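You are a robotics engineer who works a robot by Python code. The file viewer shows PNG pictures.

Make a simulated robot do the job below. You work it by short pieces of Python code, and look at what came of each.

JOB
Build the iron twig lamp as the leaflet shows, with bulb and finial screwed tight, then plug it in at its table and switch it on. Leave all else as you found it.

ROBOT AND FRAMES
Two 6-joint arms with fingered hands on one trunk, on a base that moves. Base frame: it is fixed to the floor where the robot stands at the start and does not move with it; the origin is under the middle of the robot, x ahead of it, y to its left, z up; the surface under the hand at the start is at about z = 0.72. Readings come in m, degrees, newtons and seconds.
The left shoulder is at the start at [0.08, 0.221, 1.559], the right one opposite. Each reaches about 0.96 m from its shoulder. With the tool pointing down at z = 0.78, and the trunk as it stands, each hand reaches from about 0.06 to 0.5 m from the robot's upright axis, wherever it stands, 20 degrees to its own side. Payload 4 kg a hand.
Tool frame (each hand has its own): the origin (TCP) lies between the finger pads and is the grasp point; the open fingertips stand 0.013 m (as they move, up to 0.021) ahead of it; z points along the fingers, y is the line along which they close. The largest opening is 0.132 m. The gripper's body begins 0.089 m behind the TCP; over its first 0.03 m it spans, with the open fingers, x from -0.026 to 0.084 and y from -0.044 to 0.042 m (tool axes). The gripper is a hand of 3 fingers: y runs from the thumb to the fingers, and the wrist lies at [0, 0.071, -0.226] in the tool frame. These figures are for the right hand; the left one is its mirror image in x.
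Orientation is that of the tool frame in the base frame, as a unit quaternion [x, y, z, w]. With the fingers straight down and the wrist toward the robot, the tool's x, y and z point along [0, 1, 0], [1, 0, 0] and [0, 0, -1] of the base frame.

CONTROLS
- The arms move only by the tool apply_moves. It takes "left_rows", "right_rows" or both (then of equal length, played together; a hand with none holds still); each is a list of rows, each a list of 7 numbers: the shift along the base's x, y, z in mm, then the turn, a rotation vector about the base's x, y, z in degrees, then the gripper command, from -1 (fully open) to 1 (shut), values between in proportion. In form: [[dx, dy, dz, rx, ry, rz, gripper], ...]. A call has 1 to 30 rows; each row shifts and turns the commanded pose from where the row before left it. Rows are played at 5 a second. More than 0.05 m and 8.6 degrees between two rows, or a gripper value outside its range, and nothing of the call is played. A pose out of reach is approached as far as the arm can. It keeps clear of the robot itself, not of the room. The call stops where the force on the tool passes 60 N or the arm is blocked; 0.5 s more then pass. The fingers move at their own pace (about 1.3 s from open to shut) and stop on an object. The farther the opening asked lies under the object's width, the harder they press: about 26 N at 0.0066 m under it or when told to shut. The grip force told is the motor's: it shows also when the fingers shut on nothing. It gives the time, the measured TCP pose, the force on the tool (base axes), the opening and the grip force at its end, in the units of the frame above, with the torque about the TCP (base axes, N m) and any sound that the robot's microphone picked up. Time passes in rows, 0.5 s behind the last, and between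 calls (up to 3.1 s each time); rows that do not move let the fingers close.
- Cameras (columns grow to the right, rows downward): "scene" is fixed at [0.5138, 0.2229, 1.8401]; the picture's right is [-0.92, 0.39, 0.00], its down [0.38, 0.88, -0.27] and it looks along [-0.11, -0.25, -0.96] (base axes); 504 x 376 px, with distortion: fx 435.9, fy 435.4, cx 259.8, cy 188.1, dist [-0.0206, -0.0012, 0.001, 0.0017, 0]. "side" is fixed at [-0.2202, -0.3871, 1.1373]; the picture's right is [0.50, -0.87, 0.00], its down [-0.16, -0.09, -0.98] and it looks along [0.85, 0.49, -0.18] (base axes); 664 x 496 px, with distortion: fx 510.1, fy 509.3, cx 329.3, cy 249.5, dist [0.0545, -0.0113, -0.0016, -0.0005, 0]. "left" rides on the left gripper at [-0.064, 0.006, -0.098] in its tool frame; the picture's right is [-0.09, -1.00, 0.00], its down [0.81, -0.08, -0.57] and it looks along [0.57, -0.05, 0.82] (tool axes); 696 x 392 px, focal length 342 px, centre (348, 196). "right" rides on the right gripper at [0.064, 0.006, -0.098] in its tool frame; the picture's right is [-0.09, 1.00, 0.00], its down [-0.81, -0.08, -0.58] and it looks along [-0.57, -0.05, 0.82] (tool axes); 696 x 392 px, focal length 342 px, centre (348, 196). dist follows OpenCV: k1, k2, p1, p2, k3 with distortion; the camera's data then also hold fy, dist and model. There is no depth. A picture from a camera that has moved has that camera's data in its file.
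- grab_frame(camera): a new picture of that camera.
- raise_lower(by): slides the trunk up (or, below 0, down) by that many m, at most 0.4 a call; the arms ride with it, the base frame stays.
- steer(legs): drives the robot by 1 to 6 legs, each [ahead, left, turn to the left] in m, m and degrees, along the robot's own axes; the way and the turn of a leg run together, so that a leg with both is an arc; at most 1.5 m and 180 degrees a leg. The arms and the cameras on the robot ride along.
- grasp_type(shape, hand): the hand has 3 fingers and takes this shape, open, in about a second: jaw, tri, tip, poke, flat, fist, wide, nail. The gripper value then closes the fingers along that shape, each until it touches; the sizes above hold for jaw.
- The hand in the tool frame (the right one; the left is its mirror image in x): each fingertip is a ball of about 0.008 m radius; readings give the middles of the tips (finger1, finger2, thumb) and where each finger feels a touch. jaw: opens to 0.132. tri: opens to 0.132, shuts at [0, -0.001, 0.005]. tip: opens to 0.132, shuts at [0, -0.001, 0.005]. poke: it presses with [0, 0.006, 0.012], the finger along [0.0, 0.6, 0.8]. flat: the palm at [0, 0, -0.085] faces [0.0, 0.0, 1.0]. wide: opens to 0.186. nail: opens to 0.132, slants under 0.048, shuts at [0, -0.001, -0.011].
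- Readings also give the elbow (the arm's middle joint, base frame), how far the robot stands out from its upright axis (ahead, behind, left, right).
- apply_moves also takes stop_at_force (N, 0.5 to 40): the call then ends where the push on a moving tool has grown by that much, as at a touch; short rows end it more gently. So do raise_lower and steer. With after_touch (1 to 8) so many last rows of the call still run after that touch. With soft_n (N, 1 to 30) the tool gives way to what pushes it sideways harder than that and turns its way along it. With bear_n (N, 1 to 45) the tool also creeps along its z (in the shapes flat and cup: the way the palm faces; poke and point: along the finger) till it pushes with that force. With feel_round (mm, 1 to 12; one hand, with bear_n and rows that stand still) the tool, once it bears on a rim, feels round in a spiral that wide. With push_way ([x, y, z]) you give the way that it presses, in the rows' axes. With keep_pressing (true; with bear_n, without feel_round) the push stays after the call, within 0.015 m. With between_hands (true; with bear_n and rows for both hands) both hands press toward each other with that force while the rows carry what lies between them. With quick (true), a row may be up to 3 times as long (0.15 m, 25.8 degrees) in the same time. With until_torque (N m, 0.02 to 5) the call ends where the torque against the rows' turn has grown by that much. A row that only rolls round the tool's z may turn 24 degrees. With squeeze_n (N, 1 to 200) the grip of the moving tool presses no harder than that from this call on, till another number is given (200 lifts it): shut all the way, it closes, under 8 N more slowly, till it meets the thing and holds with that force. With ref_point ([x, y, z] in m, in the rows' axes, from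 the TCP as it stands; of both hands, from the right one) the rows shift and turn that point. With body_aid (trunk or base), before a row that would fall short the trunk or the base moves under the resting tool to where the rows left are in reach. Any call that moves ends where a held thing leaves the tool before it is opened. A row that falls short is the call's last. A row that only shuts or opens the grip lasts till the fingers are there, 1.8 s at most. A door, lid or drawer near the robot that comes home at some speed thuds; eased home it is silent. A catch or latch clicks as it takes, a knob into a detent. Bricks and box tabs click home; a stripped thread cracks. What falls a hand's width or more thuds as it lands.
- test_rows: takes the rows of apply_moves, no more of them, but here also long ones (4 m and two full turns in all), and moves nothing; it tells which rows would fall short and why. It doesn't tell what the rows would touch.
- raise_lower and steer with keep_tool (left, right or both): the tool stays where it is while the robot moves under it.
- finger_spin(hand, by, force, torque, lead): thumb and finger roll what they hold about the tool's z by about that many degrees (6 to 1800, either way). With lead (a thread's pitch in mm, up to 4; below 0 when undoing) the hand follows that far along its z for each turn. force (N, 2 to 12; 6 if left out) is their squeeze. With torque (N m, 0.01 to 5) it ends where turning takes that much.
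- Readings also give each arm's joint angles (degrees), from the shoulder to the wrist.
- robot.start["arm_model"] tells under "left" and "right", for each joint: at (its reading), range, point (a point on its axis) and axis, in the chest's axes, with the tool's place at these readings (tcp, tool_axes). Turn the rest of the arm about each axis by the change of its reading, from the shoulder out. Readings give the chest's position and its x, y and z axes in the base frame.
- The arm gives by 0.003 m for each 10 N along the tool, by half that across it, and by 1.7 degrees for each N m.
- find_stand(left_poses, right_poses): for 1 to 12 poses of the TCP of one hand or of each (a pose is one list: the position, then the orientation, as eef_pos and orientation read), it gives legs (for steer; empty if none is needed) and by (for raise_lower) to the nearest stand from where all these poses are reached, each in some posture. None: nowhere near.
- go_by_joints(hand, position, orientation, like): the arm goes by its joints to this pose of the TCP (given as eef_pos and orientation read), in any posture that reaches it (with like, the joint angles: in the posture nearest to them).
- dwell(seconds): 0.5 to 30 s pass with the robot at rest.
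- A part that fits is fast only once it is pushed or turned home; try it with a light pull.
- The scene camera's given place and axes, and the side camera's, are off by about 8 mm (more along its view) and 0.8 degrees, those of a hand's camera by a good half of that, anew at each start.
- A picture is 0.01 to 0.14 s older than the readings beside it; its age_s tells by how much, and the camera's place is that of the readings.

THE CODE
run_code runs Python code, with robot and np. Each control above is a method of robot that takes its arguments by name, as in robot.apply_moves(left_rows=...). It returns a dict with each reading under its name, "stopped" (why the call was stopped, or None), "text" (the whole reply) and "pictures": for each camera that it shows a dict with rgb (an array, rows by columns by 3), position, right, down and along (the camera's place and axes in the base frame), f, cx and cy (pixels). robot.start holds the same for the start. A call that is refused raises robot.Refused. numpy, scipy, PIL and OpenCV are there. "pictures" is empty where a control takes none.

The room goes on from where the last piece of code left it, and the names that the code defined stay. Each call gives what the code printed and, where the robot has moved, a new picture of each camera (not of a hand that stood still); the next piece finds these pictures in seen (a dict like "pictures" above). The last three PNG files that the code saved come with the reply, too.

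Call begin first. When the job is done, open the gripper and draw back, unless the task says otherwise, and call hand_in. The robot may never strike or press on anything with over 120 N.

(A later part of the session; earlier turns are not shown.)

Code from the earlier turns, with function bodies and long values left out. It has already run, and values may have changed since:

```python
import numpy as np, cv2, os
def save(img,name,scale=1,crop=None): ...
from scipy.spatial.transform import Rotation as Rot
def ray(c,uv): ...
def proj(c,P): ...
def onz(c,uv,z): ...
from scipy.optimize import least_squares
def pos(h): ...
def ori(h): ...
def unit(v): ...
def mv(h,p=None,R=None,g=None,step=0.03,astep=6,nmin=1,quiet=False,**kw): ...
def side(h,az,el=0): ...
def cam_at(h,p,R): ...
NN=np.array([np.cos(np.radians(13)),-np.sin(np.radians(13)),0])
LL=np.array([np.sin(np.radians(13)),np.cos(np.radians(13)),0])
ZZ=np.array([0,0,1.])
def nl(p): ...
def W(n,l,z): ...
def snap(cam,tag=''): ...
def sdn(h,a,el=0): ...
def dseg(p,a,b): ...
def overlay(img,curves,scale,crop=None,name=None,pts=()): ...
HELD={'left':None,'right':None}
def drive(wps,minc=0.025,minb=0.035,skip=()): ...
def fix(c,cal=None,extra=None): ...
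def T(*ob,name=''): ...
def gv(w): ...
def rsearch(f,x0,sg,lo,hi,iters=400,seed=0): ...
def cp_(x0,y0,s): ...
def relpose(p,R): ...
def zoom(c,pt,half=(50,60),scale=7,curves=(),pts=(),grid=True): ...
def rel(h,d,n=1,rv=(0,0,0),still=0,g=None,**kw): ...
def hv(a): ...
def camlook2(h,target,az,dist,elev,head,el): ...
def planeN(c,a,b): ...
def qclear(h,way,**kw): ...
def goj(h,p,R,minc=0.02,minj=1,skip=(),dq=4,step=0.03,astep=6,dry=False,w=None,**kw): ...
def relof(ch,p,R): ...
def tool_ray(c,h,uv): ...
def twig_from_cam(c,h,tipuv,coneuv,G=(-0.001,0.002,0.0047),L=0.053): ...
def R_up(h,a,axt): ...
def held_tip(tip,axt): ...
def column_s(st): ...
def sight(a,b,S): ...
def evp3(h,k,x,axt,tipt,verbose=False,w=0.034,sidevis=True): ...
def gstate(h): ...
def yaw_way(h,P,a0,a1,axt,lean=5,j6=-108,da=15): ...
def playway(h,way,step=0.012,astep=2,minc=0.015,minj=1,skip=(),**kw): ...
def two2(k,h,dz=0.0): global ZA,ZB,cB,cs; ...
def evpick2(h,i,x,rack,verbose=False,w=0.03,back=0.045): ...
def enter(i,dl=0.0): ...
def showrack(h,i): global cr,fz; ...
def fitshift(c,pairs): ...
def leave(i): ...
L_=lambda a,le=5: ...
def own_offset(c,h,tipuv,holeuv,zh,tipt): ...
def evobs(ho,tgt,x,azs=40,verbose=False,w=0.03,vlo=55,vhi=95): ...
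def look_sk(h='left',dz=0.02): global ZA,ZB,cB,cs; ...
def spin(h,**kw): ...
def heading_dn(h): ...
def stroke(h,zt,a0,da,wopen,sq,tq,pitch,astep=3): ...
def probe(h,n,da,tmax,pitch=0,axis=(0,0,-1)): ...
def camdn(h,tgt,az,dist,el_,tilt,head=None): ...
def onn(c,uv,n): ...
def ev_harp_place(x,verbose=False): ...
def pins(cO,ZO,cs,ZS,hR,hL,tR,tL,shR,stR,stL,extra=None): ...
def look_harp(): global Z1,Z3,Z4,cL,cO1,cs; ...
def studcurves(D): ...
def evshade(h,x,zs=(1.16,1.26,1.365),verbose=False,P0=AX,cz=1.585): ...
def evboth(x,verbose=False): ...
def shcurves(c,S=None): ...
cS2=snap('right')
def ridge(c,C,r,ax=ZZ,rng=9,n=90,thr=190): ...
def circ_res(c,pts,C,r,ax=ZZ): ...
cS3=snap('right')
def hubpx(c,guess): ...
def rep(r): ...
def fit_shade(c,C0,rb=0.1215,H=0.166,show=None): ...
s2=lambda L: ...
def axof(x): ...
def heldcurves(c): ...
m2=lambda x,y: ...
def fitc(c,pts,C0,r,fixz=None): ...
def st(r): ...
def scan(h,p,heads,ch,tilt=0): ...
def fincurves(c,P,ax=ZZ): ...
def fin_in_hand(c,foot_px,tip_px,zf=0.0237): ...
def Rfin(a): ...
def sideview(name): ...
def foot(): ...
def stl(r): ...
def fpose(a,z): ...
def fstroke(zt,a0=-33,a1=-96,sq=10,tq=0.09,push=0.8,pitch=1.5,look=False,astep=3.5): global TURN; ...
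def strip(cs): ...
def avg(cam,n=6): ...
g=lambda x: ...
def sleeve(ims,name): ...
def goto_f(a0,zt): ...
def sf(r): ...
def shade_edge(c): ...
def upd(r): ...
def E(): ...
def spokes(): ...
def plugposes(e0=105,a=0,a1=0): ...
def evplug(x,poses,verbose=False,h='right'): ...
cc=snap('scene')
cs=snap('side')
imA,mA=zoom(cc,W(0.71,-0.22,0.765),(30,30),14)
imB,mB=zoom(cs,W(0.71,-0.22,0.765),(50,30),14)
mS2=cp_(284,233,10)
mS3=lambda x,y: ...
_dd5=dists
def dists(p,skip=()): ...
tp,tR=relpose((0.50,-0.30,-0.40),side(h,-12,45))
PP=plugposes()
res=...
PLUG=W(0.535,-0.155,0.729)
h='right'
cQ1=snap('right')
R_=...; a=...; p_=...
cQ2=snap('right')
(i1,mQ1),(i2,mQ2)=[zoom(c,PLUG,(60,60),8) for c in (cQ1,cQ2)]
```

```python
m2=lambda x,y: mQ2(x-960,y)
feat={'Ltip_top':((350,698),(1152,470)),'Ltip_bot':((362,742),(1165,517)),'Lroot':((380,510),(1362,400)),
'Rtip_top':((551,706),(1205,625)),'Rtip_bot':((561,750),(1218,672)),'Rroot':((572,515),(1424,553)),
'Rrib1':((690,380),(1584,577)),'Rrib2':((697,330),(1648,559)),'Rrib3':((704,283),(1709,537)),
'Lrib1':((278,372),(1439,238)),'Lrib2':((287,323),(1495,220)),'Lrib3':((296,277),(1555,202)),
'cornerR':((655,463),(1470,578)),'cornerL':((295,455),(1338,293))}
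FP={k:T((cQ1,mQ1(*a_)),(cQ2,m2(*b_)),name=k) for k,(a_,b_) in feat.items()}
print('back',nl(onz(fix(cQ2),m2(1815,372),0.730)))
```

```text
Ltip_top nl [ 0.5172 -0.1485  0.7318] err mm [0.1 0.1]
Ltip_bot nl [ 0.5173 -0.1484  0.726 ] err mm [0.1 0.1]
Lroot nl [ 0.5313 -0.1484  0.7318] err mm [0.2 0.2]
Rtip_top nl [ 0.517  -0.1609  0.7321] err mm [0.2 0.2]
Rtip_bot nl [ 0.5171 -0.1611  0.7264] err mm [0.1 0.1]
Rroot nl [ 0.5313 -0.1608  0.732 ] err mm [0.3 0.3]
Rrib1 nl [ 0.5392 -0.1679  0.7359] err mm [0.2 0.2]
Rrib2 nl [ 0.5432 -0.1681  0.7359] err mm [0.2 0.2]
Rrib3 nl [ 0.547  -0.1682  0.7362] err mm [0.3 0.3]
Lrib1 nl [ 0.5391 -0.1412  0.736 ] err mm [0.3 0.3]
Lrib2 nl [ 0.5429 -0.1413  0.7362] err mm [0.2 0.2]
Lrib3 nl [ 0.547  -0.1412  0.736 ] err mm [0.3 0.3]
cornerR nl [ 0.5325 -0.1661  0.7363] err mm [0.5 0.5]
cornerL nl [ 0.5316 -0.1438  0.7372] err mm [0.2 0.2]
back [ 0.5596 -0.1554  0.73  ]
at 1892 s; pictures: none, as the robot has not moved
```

```python
h='right'
PFACE=W(0.5313,-0.1547,0.729)
E0=98;Rk=sdn(h,0,E0)
tipc=PFACE+0.015*NN+[0,0,0.0012]
PKK=tipc-Rk@np.array([0,0,0.0045]);print(nl(PKK))
way=[(W(0.53,-0.19,0.82),sdn(h,55,40)),(W(0.545,-0.17,0.83),sdn(h,20,70)),(PKK+[0,0,0.05],Rk)]
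r=playway(h,way,astep=3.5)
r=rel(h,(0,0,0),1,g=gv(0.044),still=1,quiet=True)
r=mv(h,PKK+[0,0,0.022],Rk,step=0.006)
cQ3=snap('right')
def plugcurves(F,a,w):
    # F face centre, a blade direction, w width direction
    t=np.cross(a,w);o=[]
    for s_ in (1,-1):
        b=F+s_*0.00635*w;o.append(np.array([b+0.0031*t,b+0.0031*t+0.0142*a,b-0.0031*t+0.0142*a,b-0.0031*t]))
    for s_ in (1,-1):
        o.append(np.array([F+aa*a+ww*w+s_*tt*t for aa,ww,tt in ((-0.0285,0.004,0.005),(-0.018,0.012,0.008),(0,0.012,0.008),(0,-0.012,0.008),(-0.018,-0.012,0.008),(-0.0285,-0.004,0.005))]))
    return o
im,mQ3=zoom(cQ3,PFACE+0.008*NN,(65,65),7,[proj(fix(cQ3),x) for x in plugcurves(PFACE,-NN,LL)]);save(im,'a.png')
```

```text
[ 0.5469 -0.1547  0.7347]
-> [ 0.53 -0.19  0.82] q [   9.   -1.    0.   83.   58. -100.   14.] jm 8 jump 6 | body 0.082 ('table', 0) | fing 0.037 ('table', 17) 
  -> [ 0.547 -0.155  0.785] q [-10.  15.   0.  71.  41. -83. 104.] jm 28 jump 3 | body 0.065 ('ltw5', 5) | fing 0.050 ('table', 0)
  clear 0.041 jm 8
right pos [ 0.4986 -0.2737  0.7852] F [0.4, 0.0, 0.5] T [-0.04, -0.02, 0.0] w 0.0507 gf 0.0 q [-9.9, 14.0, 0.0, 72.4, 40.8, -83.4, 104.4] stopped: None
right pos [ 0.4982 -0.273   0.7562] F [0.4, 0.0, 0.4] T [0.01, 0.01, -0.01] w 0.0436 gf 0.1 q [-10.0, 15.1, 0.0, 65.9, 41.3, -79.4, 100.9] stopped: None
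crop origin 274 82 scale 7
at 1902 s; pictures: scene, right, side, a.png
```

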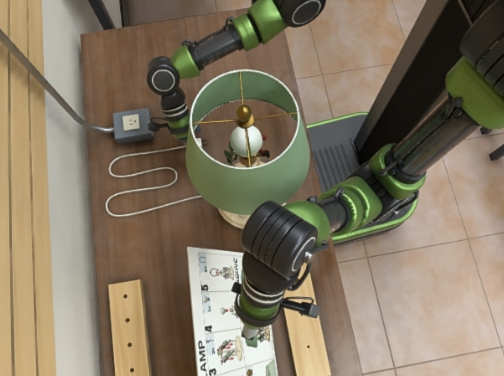

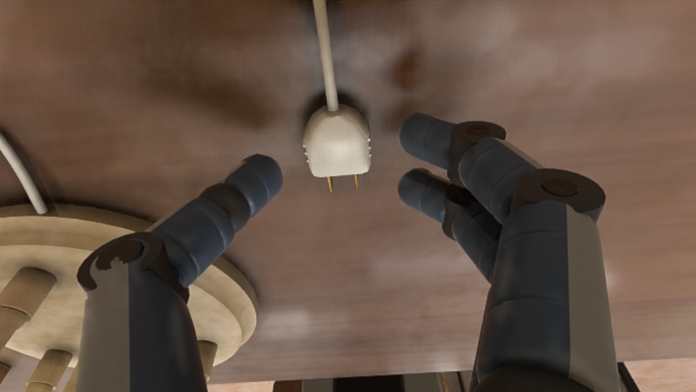

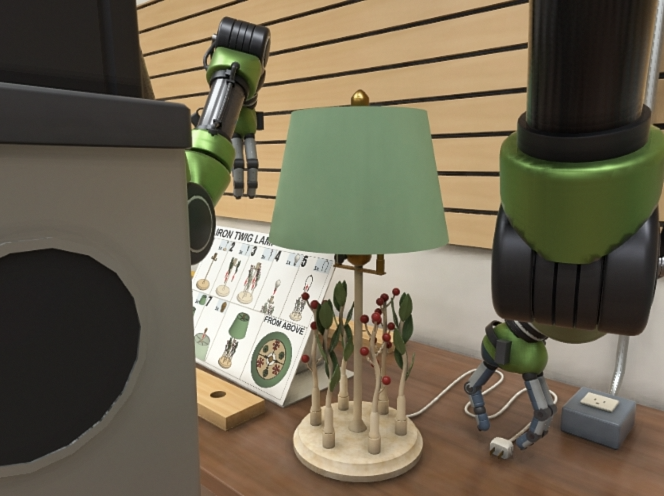

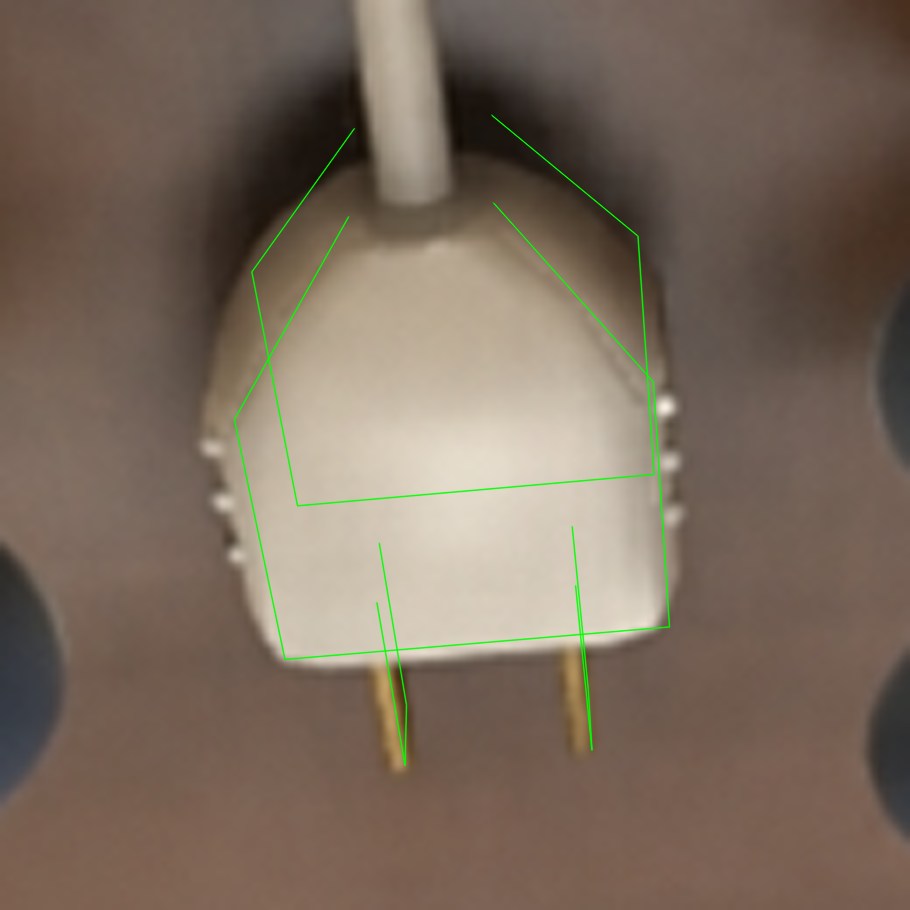

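```python
h='right'
def sr(r):
    F=np.array(r.get('right_mean force') or r['right_contact_force'])
    print('tcp',np.round(nl(pos('right')),4),'F nl',np.round(nl(F),2),'T',np.round(nl(r['right_torque']),2),'w',r['right_width'],r['right_grasp_force'],r['stopped'] and 'stopped');return F
r=mv(h,PKK+[0,0,0.005]+0.0004*LL,Rk,step=0.004,stop_at_force=3,quiet=True);sr(r)
r=mv(h,PKK+0.0004*LL,Rk,step=0.0015,stop_at_force=2.5,quiet=True);sr(r);print(r.get('right_touch'))
e=(PKK+0.0004*LL-pos(h))*1000
if np.linalg.norm(e[:2])>0.9: r=rel(h,e*[1,1,0],1,still=2,quiet=True);sr(r)
cQ4=snap('right')
r=rel(h,(0,0,0),1,g=gv(0.032),still=2,quiet=True)
r=rel(h,(0,0,0),1,g=1,still=5,squeeze_n=4,quiet=True);sr(r);print(r['right_fingertips'],r.get('right_touch'))
cQ5=snap('right')
save(np.hstack([g(c['rgb'][100:250,260:430]) for c in (cQ4,cQ5)]),'a.png',5.5)
```

```text
tcp [ 0.5471 -0.1559  0.7402] F nl [-0.1  -0.43  0.6 ] T [ 0.07 -0.02  0.  ] w 0.0436 0.1 None
tcp [ 0.5462 -0.1547  0.7356] F nl [-1.33 -0.   -0.4 ] T [-0.01  0.02 -0.03] w 0.0435 0.0 stopped
None
tcp [ 0.5461 -0.1547  0.7357] F nl [0.01 0.07 0.46] T [ 0.05 -0.03  0.04] w 0.0205 4.2 None
[[0.0121, 0.0176, 0.0054], [-0.012, 0.0211, 0.0054], [0.0009, -0.0193, 0.0047]] [[0.0074, 0.0115, 0.0057], [-0.0108, 0.0152, 0.005], [0.0002, -0.0125, 0.0042]]
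at 1908 s; pictures: scene, right, side, a.png
```

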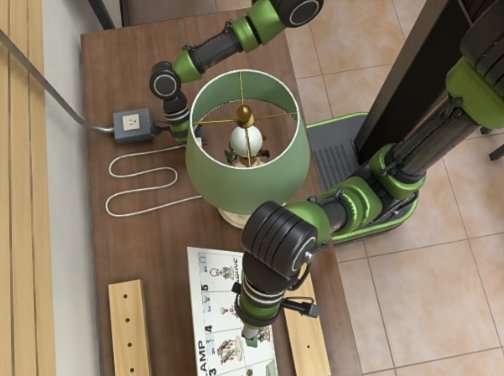

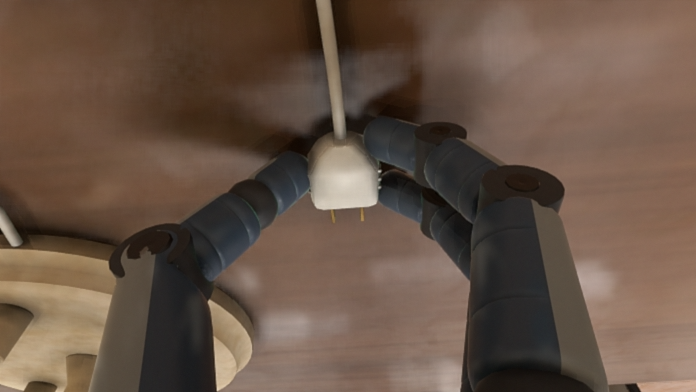

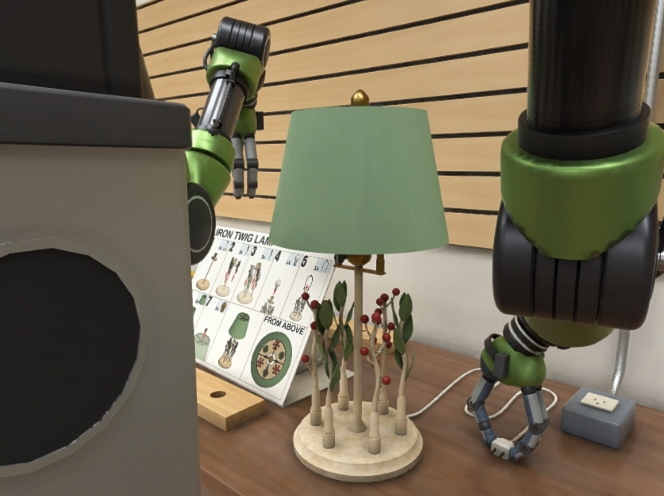

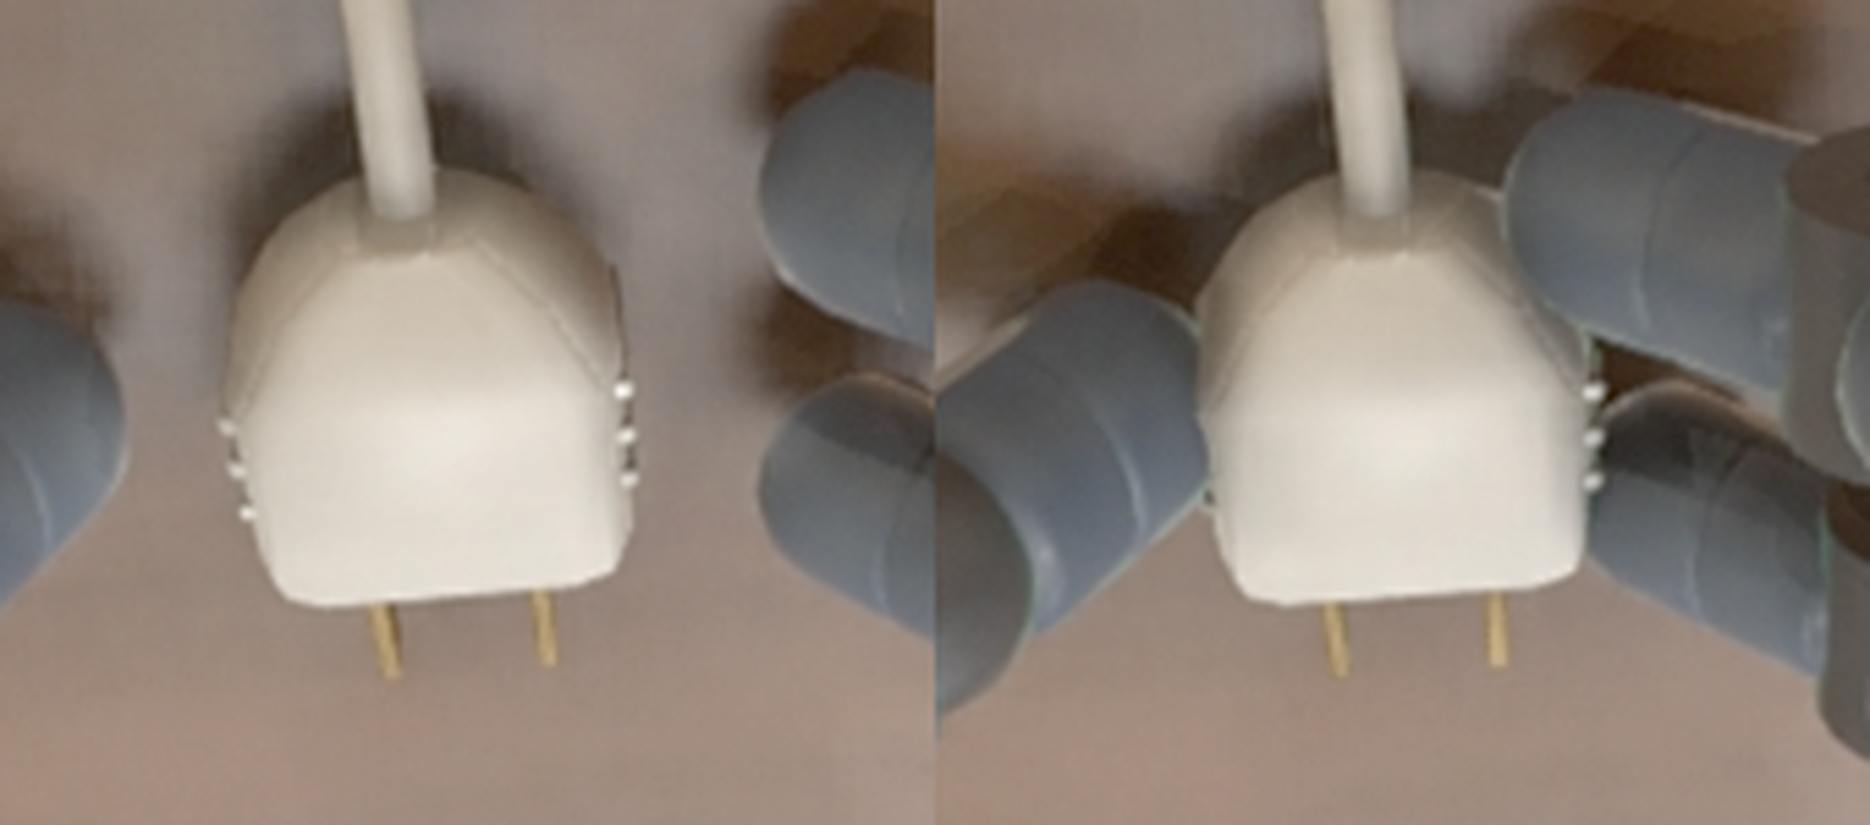

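```python
h='right';cs_=[]
for sq in (9,15,20):
    r=rel(h,(0,0,0),1,g=1,still=3,squeeze_n=sq,quiet=True);sr(r);print('  ',r['right_fingertips'],r.get('right_touch'));cs_.append(snap('right'))
r=rel(h,(0,0,30),5,still=2,quiet=True);sr(r);print('  ',r['right_fingertips'],r.get('right_touch'));cQ6=snap('right')
save(np.hstack([g(c['rgb'][110:240,280:410]) for c in (cs_[0],cs_[2],cQ6)]),'a.png',5)
```

```text
tcp [ 0.5461 -0.1547  0.7355] F nl [-0.13  0.2   0.14] T [-0.02  0.01 -0.03] w 0.0219 8.5 None
   [[0.0123, 0.0172, 0.0053], [-0.0119, 0.0197, 0.0058], [-0.0005, -0.0185, 0.0037]] [[0.009, 0.0123, 0.0047], [-0.0109, 0.0154, 0.0043], [0.0005, -0.0122, 0.004]]
tcp [ 0.5461 -0.1547  0.7356] F nl [ 0.31 -0.1   0.  ] T [0.01 0.01 0.01] w 0.0216 15.7 None
   [[0.0123, 0.0172, 0.0053], [-0.0119, 0.0197, 0.0058], [-0.0003, -0.0179, 0.0029]] [[0.0088, 0.0129, 0.0048], [-0.0108, 0.0142, 0.0049], [0.0003, -0.0115, 0.0039]]
tcp [ 0.5461 -0.1547  0.7356] F nl [-0.12 -0.19  0.06] T [ 0.01 -0.02 -0.04] w 0.0212 19.8 None
   [[0.0123, 0.0172, 0.0053], [-0.0119, 0.0197, 0.0058], [-0.0003, -0.0179, 0.0029]] [[0.0084, 0.0122, 0.0053], [-0.0113, 0.0155, 0.005], [0.0, -0.0121, 0.0044]]
tcp [ 0.5462 -0.1545  0.7658] F nl [ 0.02 -0.23 -0.58] T [ 0.   -0.01  0.02] w 0.0215 20.2 None
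   [[0.0123, 0.0172, 0.0053], [-0.0119, 0.0197, 0.0058], [-0.0003, -0.0179, 0.0029]] [[0.0091, 0.012, 0.0053], [-0.0109, 0.0147, 0.0051], [0.0, -0.012, 0.0031]]
at 1912 s; pictures: scene, right, side, a.png
```

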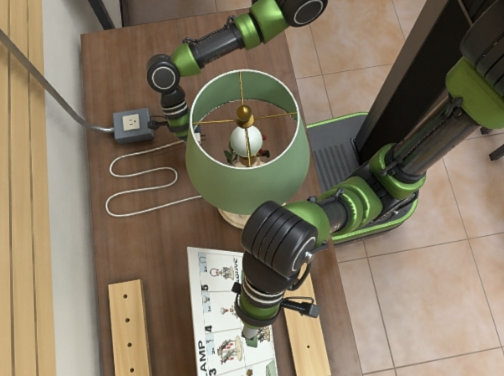

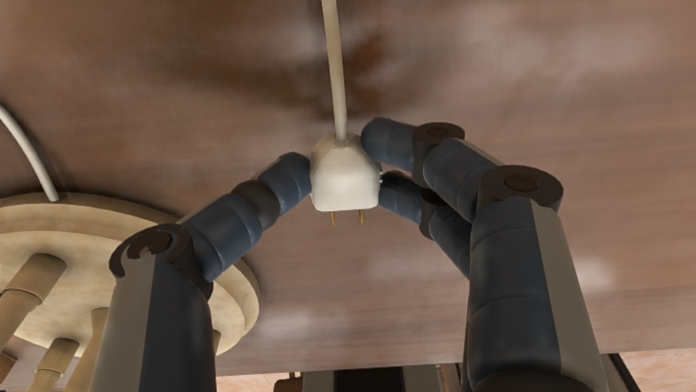

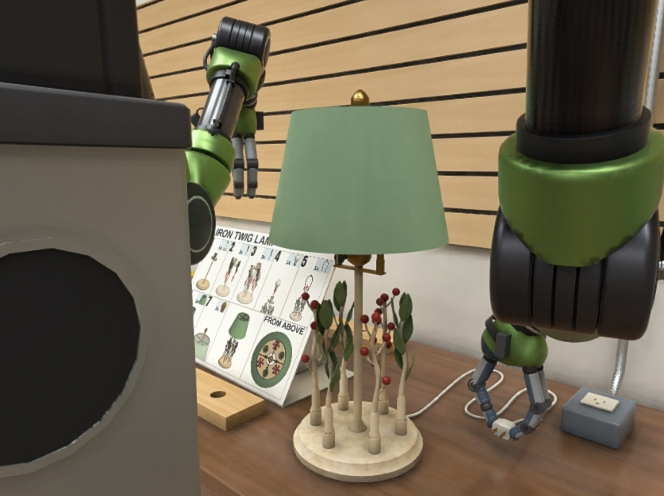

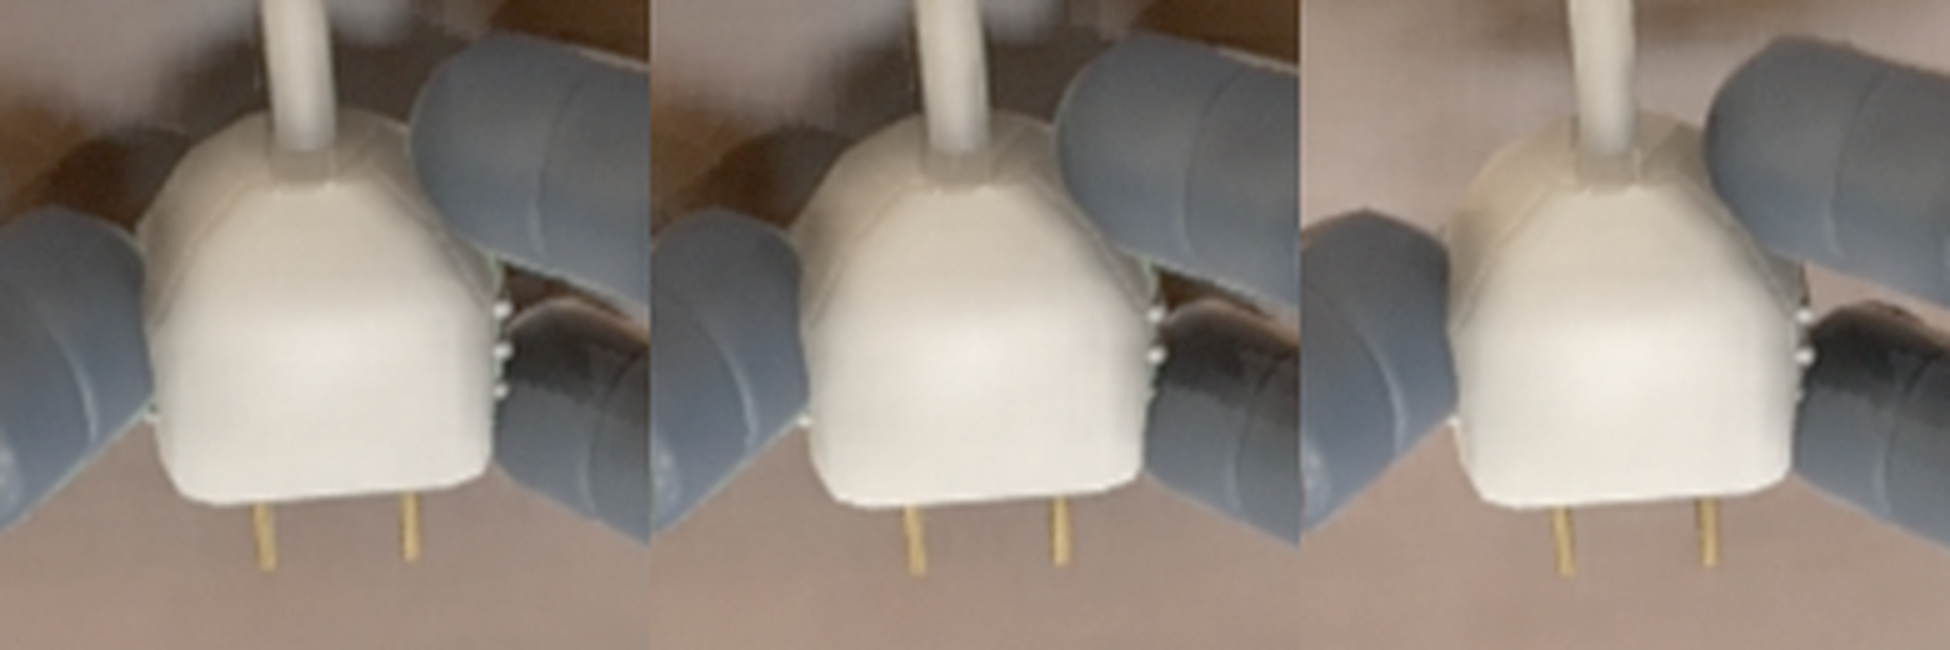

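```python
h='right'
Rg=cQ5['tR'];pg=cQ5['tp']
PFT=Rg.T@(PFACE-pg);PAT=Rg.T@(-NN);PWT=Rg.T@LL
HELD['right']=np.array([[*(PFT+PAT*d),r_] for d,r_ in ((0.01,0.008),(-0.008,0.014),(-0.02,0.012))])
way=[(W(0.555,-0.16,0.82),sdn(h,0,92)),(W(0.60,-0.19,0.84),sdn(h,0,58)),(W(0.64,-0.215,0.845),sdn(h,0,32))]
r=playway(h,way,step=0.008,astep=2.5);sr(r)
```

```text
-> [ 0.555 -0.16   0.82 ] q [-10.  11.   0.  82.  39. -84. 105.] jm 31 jump 4 | body 0.083 ('lshade', 6) | fing 0.045 ('table', 0) | held 0.038 ('table', 1)
  -> [ 0.6  -0.19  0.84] q [ -9.  -2.   0.  96.  37. -60.  83.] jm 25 jump 3 | body 0.080 ('lshade', 6) | fing 0.077 ('outlet', 0) | held 0.071 ('outlet', 1)
  -> [ 0.64  -0.215  0.845] q [ -6.  -6.   0.  89.  59. -36.  44.] jm 21 jump 7 | body 0.092 ('ltw5', 5) | fing 0.058 ('outlet', 16) | held 0.047 ('outlet', 0)
  clear 0.038 jm 21
right pos [ 0.5752 -0.3539  0.8456] F [-0.9, 0.1, -0.4] T [0.0, 0.01, 0.02] w 0.0215 gf 19.9 q [-5.8, -6.9, 0.0, 89.7, 58.6, -36.4, 43.8] stopped: None
tcp [ 0.6401 -0.2154  0.8456] F nl [-0.9  -0.11 -0.4 ] T [-0.    0.01  0.02] w 0.0215 19.9 None
at 1920 s; pictures: scene, right, side
```

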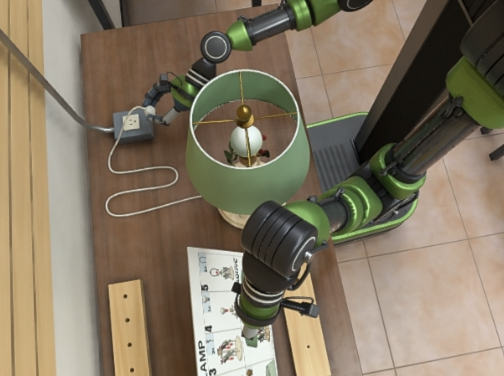

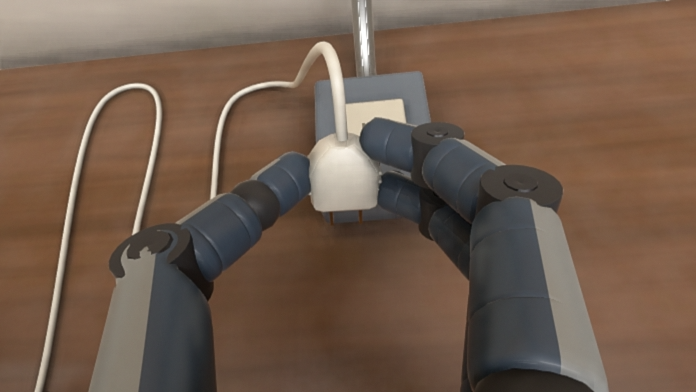

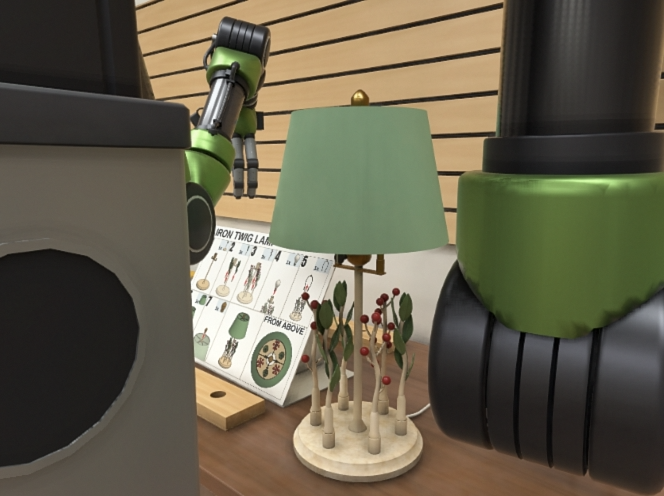

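```python
h='right'
SLOT=W(0.710,-0.2335,0.7666)
RI=sdn(h,0,8)
def tipc_now(): return pos('right')+ori('right')@(PFT+0.0142*PAT)
pI=SLOT-RI@(PFT+0.0142*PAT);print(nl(pI),nl(RI@PAT))
r=playway(h,[(W(0.675,-0.228,0.84),sdn(h,0,16)),(pI+[0,0,0.036],RI)],step=0.006,astep=2);sr(r)
cI0=snap('right')
r=mv(h,pI+[0,0,0.016],RI,step=0.004,quiet=True);sr(r)
cI1=snap('right')
def slotcurves(S): return [np.array([S+s_*0.00635*LL+d*NN for d in (-0.004,0.004)]) for s_ in (1,-1)]
ims=[]
for c in (cI0,cI1):
    cu=plugcurves(c['tp']+c['tR']@PFT,c['tR']@PAT,c['tR']@PWT)+slotcurves(SLOT)
    ims.append(overlay(g(c['rgb']).astype(np.uint8),[proj(fix(c),x) for x in cu],7,(280,125,410,315)))
save(np.hstack(ims),'a.png')
```

```text
[ 0.7034 -0.2335  0.7956] [-0.003   0.0001 -1.    ]
  -> [ 0.703 -0.234  0.832] q [ -2.   5.   0.  57. 118. -38. -33.] jm 28 jump 14 | body 0.072 ('outlet', 1) | fing 0.042 ('outlet', 16) | held 0.030 ('outlet', 0)
  clear 0.030 jm 21
right pos [ 0.6334 -0.3846  0.8322] F [0.1, -0.4, 0.0] T [-0.01, 0.01, -0.02] w 0.02 gf 13.9 q [-1.8, 4.5, 0.0, 58.6, 117.1, -37.9, -31.8] stopped: None
tcp [ 0.7037 -0.2323  0.8322] F nl [ 0.19 -0.37  0.  ] T [-0.01  0.01 -0.02] w 0.02 13.9 None
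tcp [ 0.7041 -0.235   0.8116] F nl [-0.18  0.78 -1.3 ] T [0.02 0.03 0.03] w 0.0202 14.2 None
at 1925 s; pictures: scene, right, side, a.png
```

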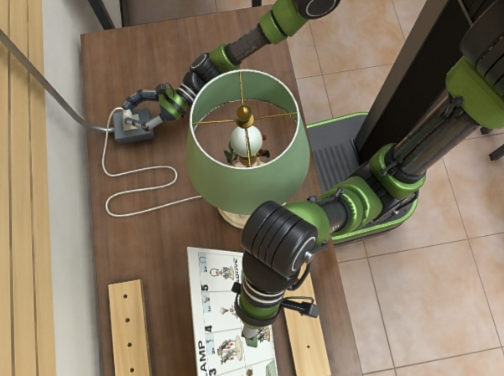

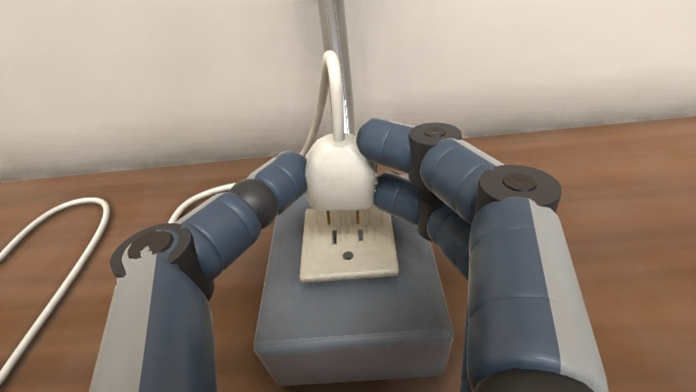

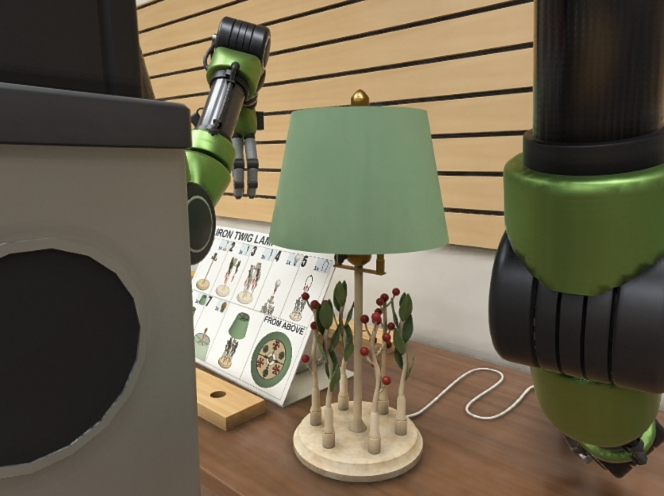

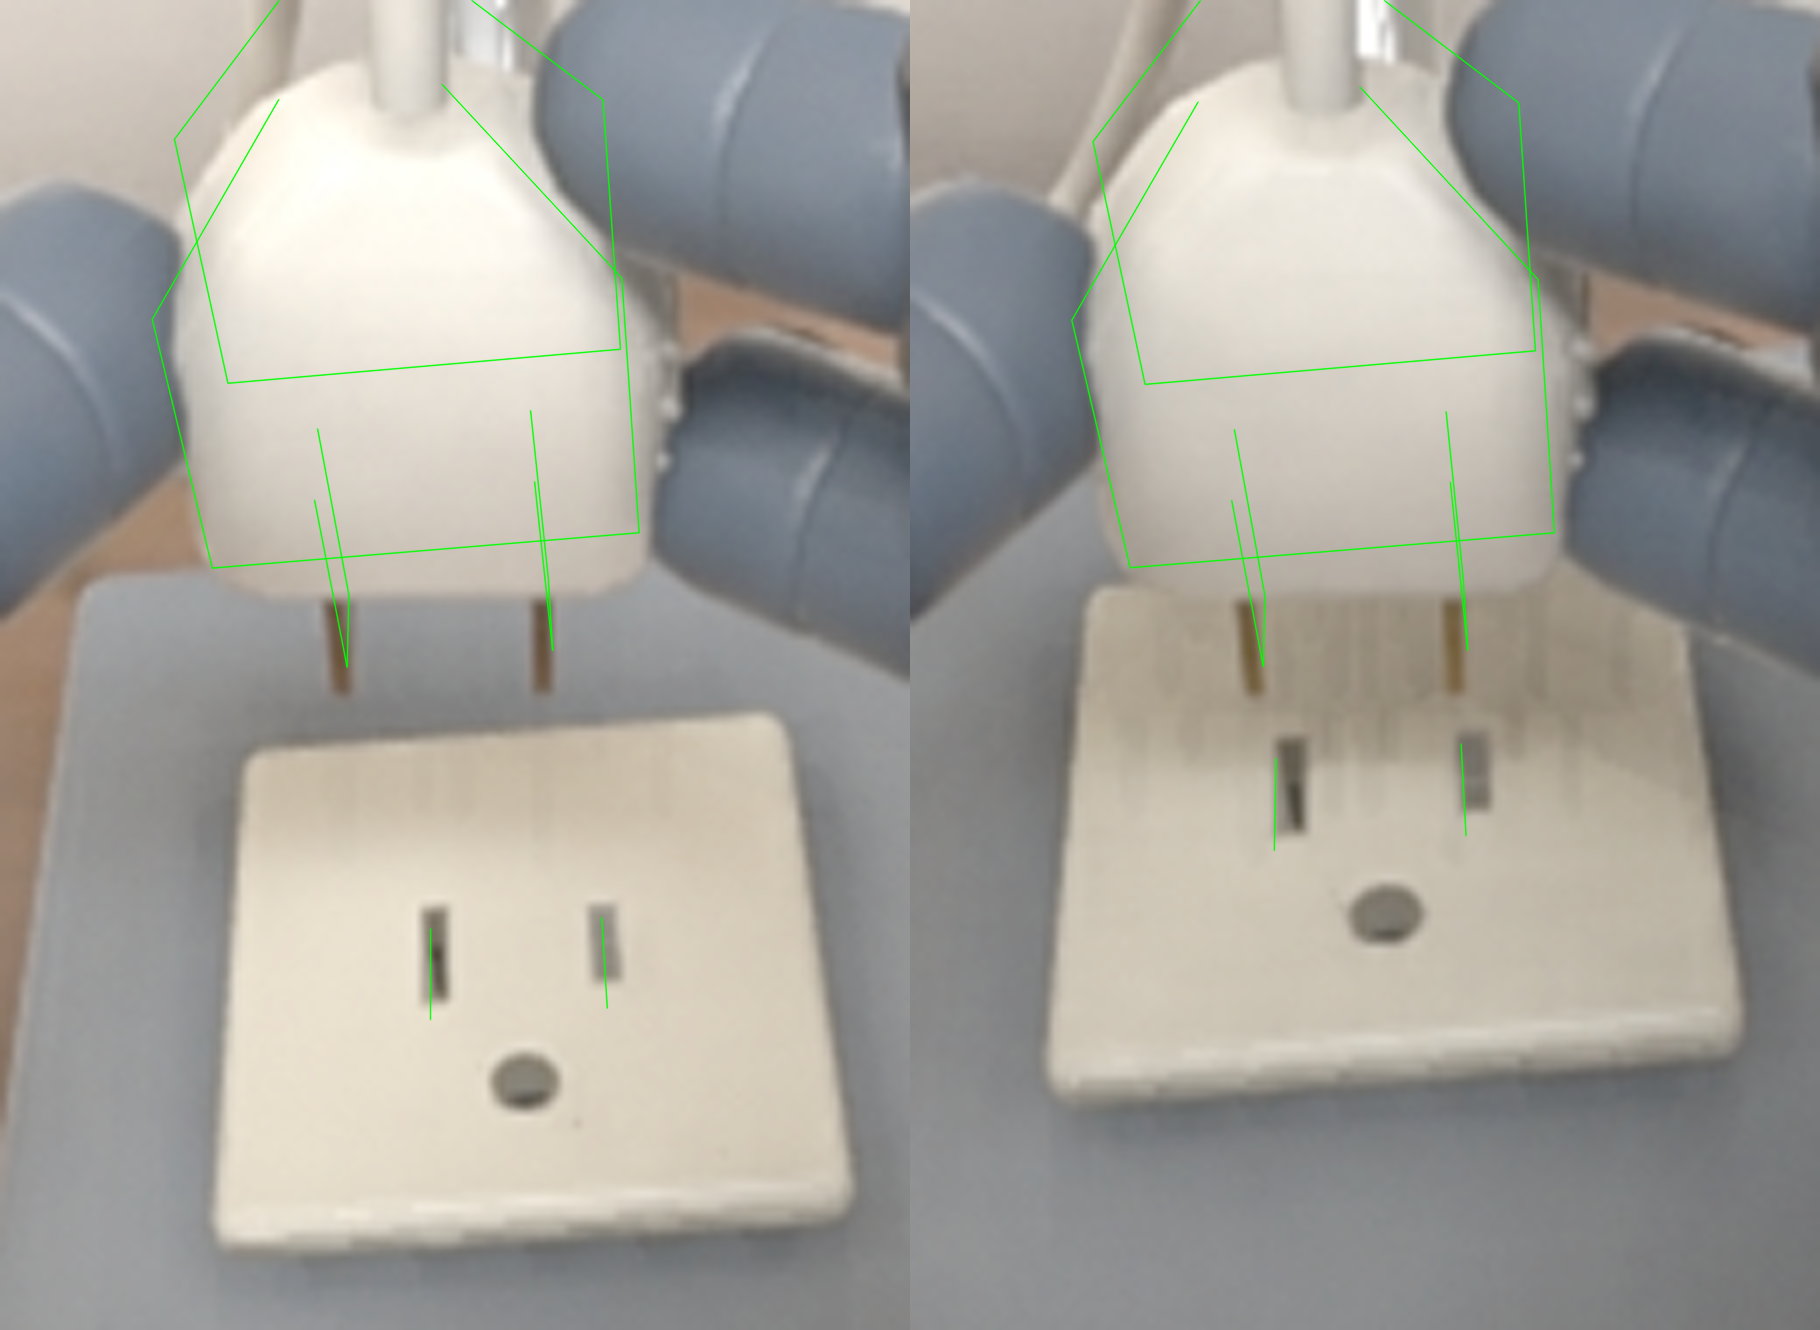

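```python
h='right'
z55=cp_(260,100,5.5);z7=cp_(280,125,7)
# plug frame: columns a,w,t
def PFrame(a,w): a=unit(a);w=unit(w-a*(w@a));return np.c_[a,w,np.cross(w,a)]
M0=PFrame(-NN,LL);print(nl(M0[:,2]))
mod={'tipL':(0.0142,0.0062,0.003),'tipR':(0.0142,-0.0062,0.003),'r1':(-0.0079,-0.0134,0.007),'r2':(-0.0119,-0.0134,0.007),'r3':(-0.0157,-0.0134,0.007),'l1':(-0.0079,0.0135,0.007),'l2':(-0.0119,0.0135,0.007),'l3':(-0.0157,0.0135,0.007)}
o4={'tipL':(391,678),'tipR':(547,665),'r1':(629,479),'r2':(626,436),'r3':(624,390),'l1':(247,515),'l2':(236,471),'l3':(226,428)}
def fitplug(c,obs,F0,M_,prior=(0.003,8),free=None):
    cf=fix(c)
    def pose(x): return F0+M_@x[:3],M_@Rot.from_rotvec(x[3:]).as_matrix()
    def f(x):
        F,M=pose(x);o=[proj(cf,F+M@np.array(mod[k]))-np.array(uv) for k,uv in obs.items() if k in mod]
        if 'edgeL' in obs:
            for k,s_ in (('edgeL',1),('edgeR',-1)):
                for A,B in (((0,s_*0.0062,0.003),(0.0142,s_*0.0062,0.003)),(EDGE+[0,0.006,0],EDGE-[0,0.006,0])):
                    p1,p2=proj(cf,np.array([F+M@np.array(A),F+M@np.array(B)]));d=(p2-p1)/np.linalg.norm(p2-p1);q=np.array(obs[k])-p1
                    o.append([d[0]*q[1]-d[1]*q[0]])
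        return np.r_[np.concatenate(o)/0.35,x[:3]/prior[0],x[3:]/np.radians(prior[1])]
    s=least_squares(f,np.zeros(6));J=s.jac;sd_=np.sqrt(np.diag(np.linalg.inv(J.T@J)))
    print('shift a,w,t mm',np.round(s.x[:3]*1000,1),'rot deg',np.round(np.degrees(s.x[3:]),1),'rms px %.2f'%(np.std(s.fun[:-6])*0.35),'sd',np.round(sd_[:3]*1000,1),np.round(np.degrees(sd_[3:]),1))
    return pose(s.x)
F4,M4=fitplug(cQ4,{k:z55(*v) for k,v in o4.items()},PFACE,M0,prior=(0.001,0.7))
def backp(c,uv,F,M,t):
    o,v=ray(fix(c),uv);o=M.T@(o-F);v=M.T@v;return o+v*(t-o[2])/v[2]
mod['cord']=backp(cQ4,z55(400,217),F4,M4,0.002);mod['recess']=backp(cQ4,z55(397,252),F4,M4,0.005)
EDGE=backp(cQ4,z55(462,597),F4,M4,0.0087)*[1,0,1];print(mod['cord'],mod['recess'],EDGE)
for k,v in o4.items(): mod[k]=backp(cQ4,z55(*v),F4,M4,mod[k][2])
o1={'tipL':(345,697),'tipR':(546,695),'edgeL':(335,598),'edgeR':(542,597),'r1':(667,460),'r2':(674,405),'r3':(672,347),'cord':(410,113),'recess':(412,150)}
Fh=cQ4['tR'].T@(F4-cQ4['tp']);Mh=cQ4['tR'].T@M4
F1,M1=fitplug(cI1,{k:z7(*v) for k,v in o1.items()},cI1['tp']+cI1['tR']@Fh,cI1['tR']@Mh,prior=(0.002,5))
print('axes a',nl(M1[:,0]),'w',nl(M1[:,1]),'tip centre',nl(F1+0.0142*M1[:,0]))
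sl0={'L':(435,953),'R':(605,943),'E':(524,1080)};sl1={'L':(1291-910,785),'R':(1474-910,771),'E':(1386-910,914)}
for k in 'LRE':
    T((cI0,z7(*sl0[k])),(cI1,z7(*sl1[k])),name=k);print('   on plate',nl(onz(fix(cI0),z7(*sl0[k]),0.7666)),nl(onz(fix(cI1),z7(*sl1[k]),0.7666)))
```

```text
[0. 0. 1.]
shift a,w,t mm [ 1.6 -0.5 -1.3] rot deg [ 0.4 -0.6 -0.1] rms px 0.15 sd [0.3 0.1 0.3] [0.3 0.3 0.2]
[-0.0277  0.0001  0.002 ] [-0.0271  0.0004  0.005 ] [ 0.0004 -0.      0.0087]
shift a,w,t mm [1.9 0.5 0.7] rot deg [-1.4 -2.   4. ] rms px 0.31 sd [0.5 0.1 0.4] [0.5 0.4 0.2]
axes a [-0.0474  0.0715 -0.9963] w [0.0168 0.9973 0.0708] tip centre [ 0.7107 -0.2339  0.779 ]
L nl [ 0.7144 -0.2274  0.763 ] err mm [0.3 0.3]
   on plate [ 0.7117 -0.2275  0.7666] [ 0.7115 -0.2282  0.7666]
R nl [ 0.7134 -0.2403  0.7643] err mm [0.3 0.3]
   on plate [ 0.7116 -0.24    0.7666] [ 0.7114 -0.2407  0.7666]
E nl [ 0.7036 -0.2338  0.7619] err mm [0.3 0.3]
   on plate [ 0.7005 -0.2338  0.7666] [ 0.7001 -0.2345  0.7666]
at 1925 s; pictures: none, as the robot has not moved
```

```python
h='right'
PFT=cI1['tR'].T@(F1-cI1['tp']);Mt=cI1['tR'].T@M1;PAT=Mt[:,0];PWT=Mt[:,1]
Mgoal=PFrame(-ZZ,LL);RI=Mgoal@Mt.T
print('turn',np.round(nl(Rot.from_matrix(RI@ori(h).T).as_rotvec(degrees=True)),1),'wrist z',(pos(h)+RI@[0,0.071,-0.226])[2])
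SLOT=W(0.7118,-0.2341,0.7666)
def tgt(dz): return SLOT+[0,0,dz]-RI@(PFT+0.0142*PAT)
print(qclear(h,[(tgt(0.012),RI),(tgt(-0.009),RI)],skip=('outlet',)))
r=mv(h,tgt(0.012),RI,step=0.002,astep=1.5,quiet=True);sr(r)
r=mv(h,tgt(0.003),RI,step=0.002,stop_at_force=2.5,quiet=True);sr(r);print(nl(tipc_now()))
cI2=snap('right')
def showplug(cs,name,crop=(290,150,400,270),sc=8,model=True):
    ims=[]
    for c in cs:
        cu=plugcurves(c['tp']+c['tR']@PFT,c['tR']@PAT,c['tR']@PWT)[:2]+slotcurves(SLOT) if model else []
        ims.append(overlay(g(c['rgb']).astype(np.uint8),[proj(fix(c),x) for x in cu],sc,crop))
    save(np.hstack(ims),name)
showplug([cI2],'a.png',(290,125,410,265),8)
```

```text
turn [-4.1 -2.7  0.9] wrist z 0.8369120774809676
  -> [ 0.704 -0.233  0.79 ] q [ -2.  14.   0.  35. 130. -46. -54.] jm 33 jump 6 | body 0.043 ('table', 11) | fing 0.038 ('conduit', 16) | held 0.027 ('conduit', 0)
(0.026576641884035586, 33.13592963991643, array([ -1.7665,  13.6309,   0.    ,  35.1359, 130.0915, -45.6803, -54.1832]))
tcp [ 0.7028 -0.2335  0.8106] F nl [ 0.76 -0.64 -0.5 ] T [-0.    0.01  0.  ] w 0.0203 14.2 None
tcp [ 0.7034 -0.2318  0.8023] F nl [-0.04  0.19 -0.7 ] T [0.01 0.01 0.02] w 0.0206 13.9 None
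[ 0.7116 -0.2328  0.7701]
at 1928 s; pictures: scene, right, side, a.png
```

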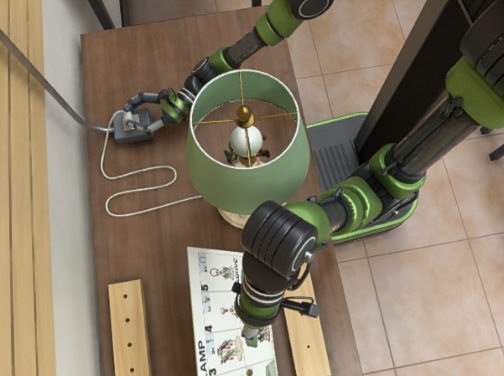

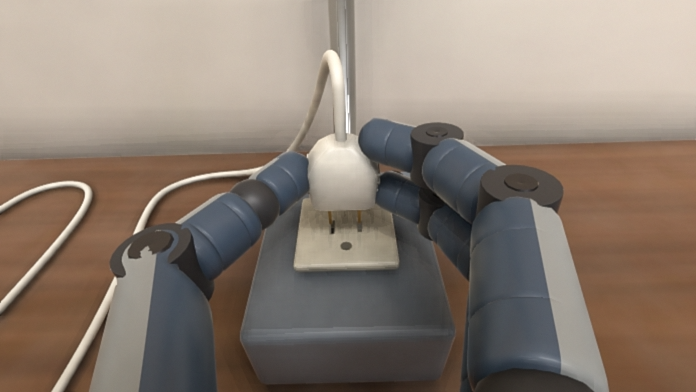

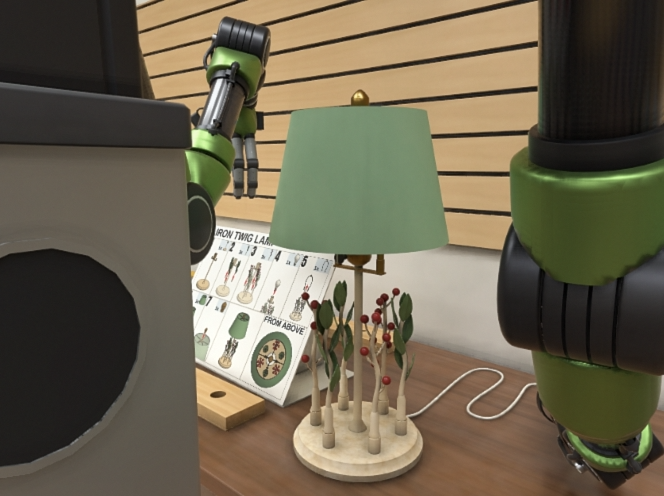

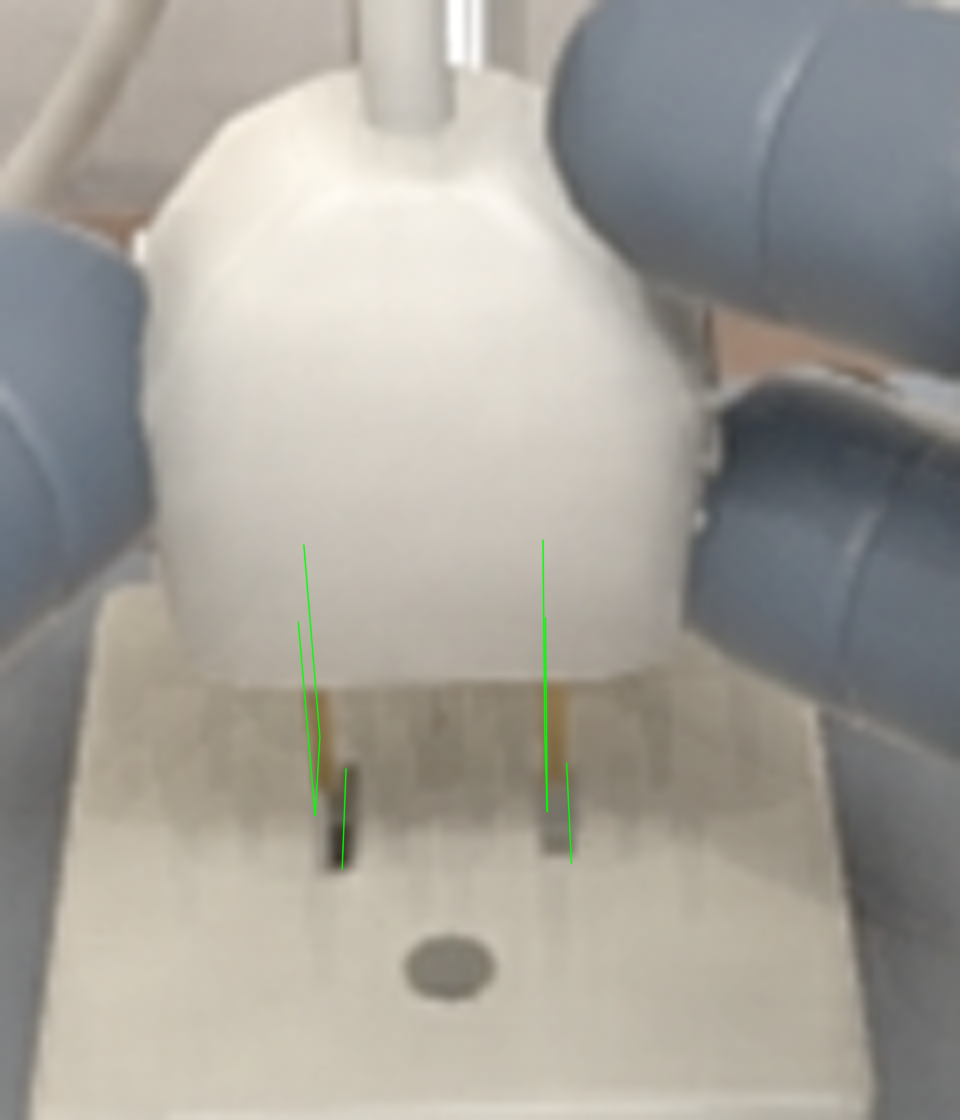

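```python
h='right';cs_=[]
for i in range(6):
    d=np.array([0,0,-1.5])+((-0.4*LL+0.5*NN) if i==0 else 0)
    r=rel(h,d,1,still=3,quiet=True);F=sr(r);print('   tip',np.round(nl(tipc_now()),4));cs_.append(snap('right'))
    if F[2]>1.0: break
showplug(cs_[-2:],'a.png',(300,180,395,260),10,model=False)
```

```text
tcp [ 0.7041 -0.2329  0.8003] F nl [-0.4   0.28 -0.34] T [-0.03  0.01  0.  ] w 0.0206 14.2 None
   tip [ 0.7124 -0.2339  0.7681]
tcp [ 0.7031 -0.2315  0.8002] F nl [ 0.17  0.03 -0.08] T [ 0.03 -0.01  0.  ] w 0.0201 14.4 None
   tip [ 0.7113 -0.2325  0.768 ]
tcp [ 0.7045 -0.2322  0.7988] F nl [ 0.16  0.02 -0.41] T [-0.01 -0.01  0.04] w 0.0201 14.2 None
   tip [ 0.7127 -0.2332  0.7666]
tcp [ 0.7036 -0.2325  0.7953] F nl [-0.22 -0.13 -0.3 ] T [-0.   -0.03  0.01] w 0.0201 14.0 None
   tip [ 0.7119 -0.2335  0.7631]
tcp [ 0.7033 -0.2318  0.7932] F nl [-0.36  0.27 -0.24] T [-0.03 -0.02  0.  ] w 0.0201 14.2 None
   tip [ 0.7115 -0.2329  0.761 ]
tcp [ 0.703  -0.2333  0.7931] F nl [-0.34  0.38  0.1 ] T [0.02 0.01 0.  ] w 0.0201 14.0 None
   tip [ 0.7112 -0.2344  0.7609]
at 1934 s; pictures: scene, right, side, a.png
```

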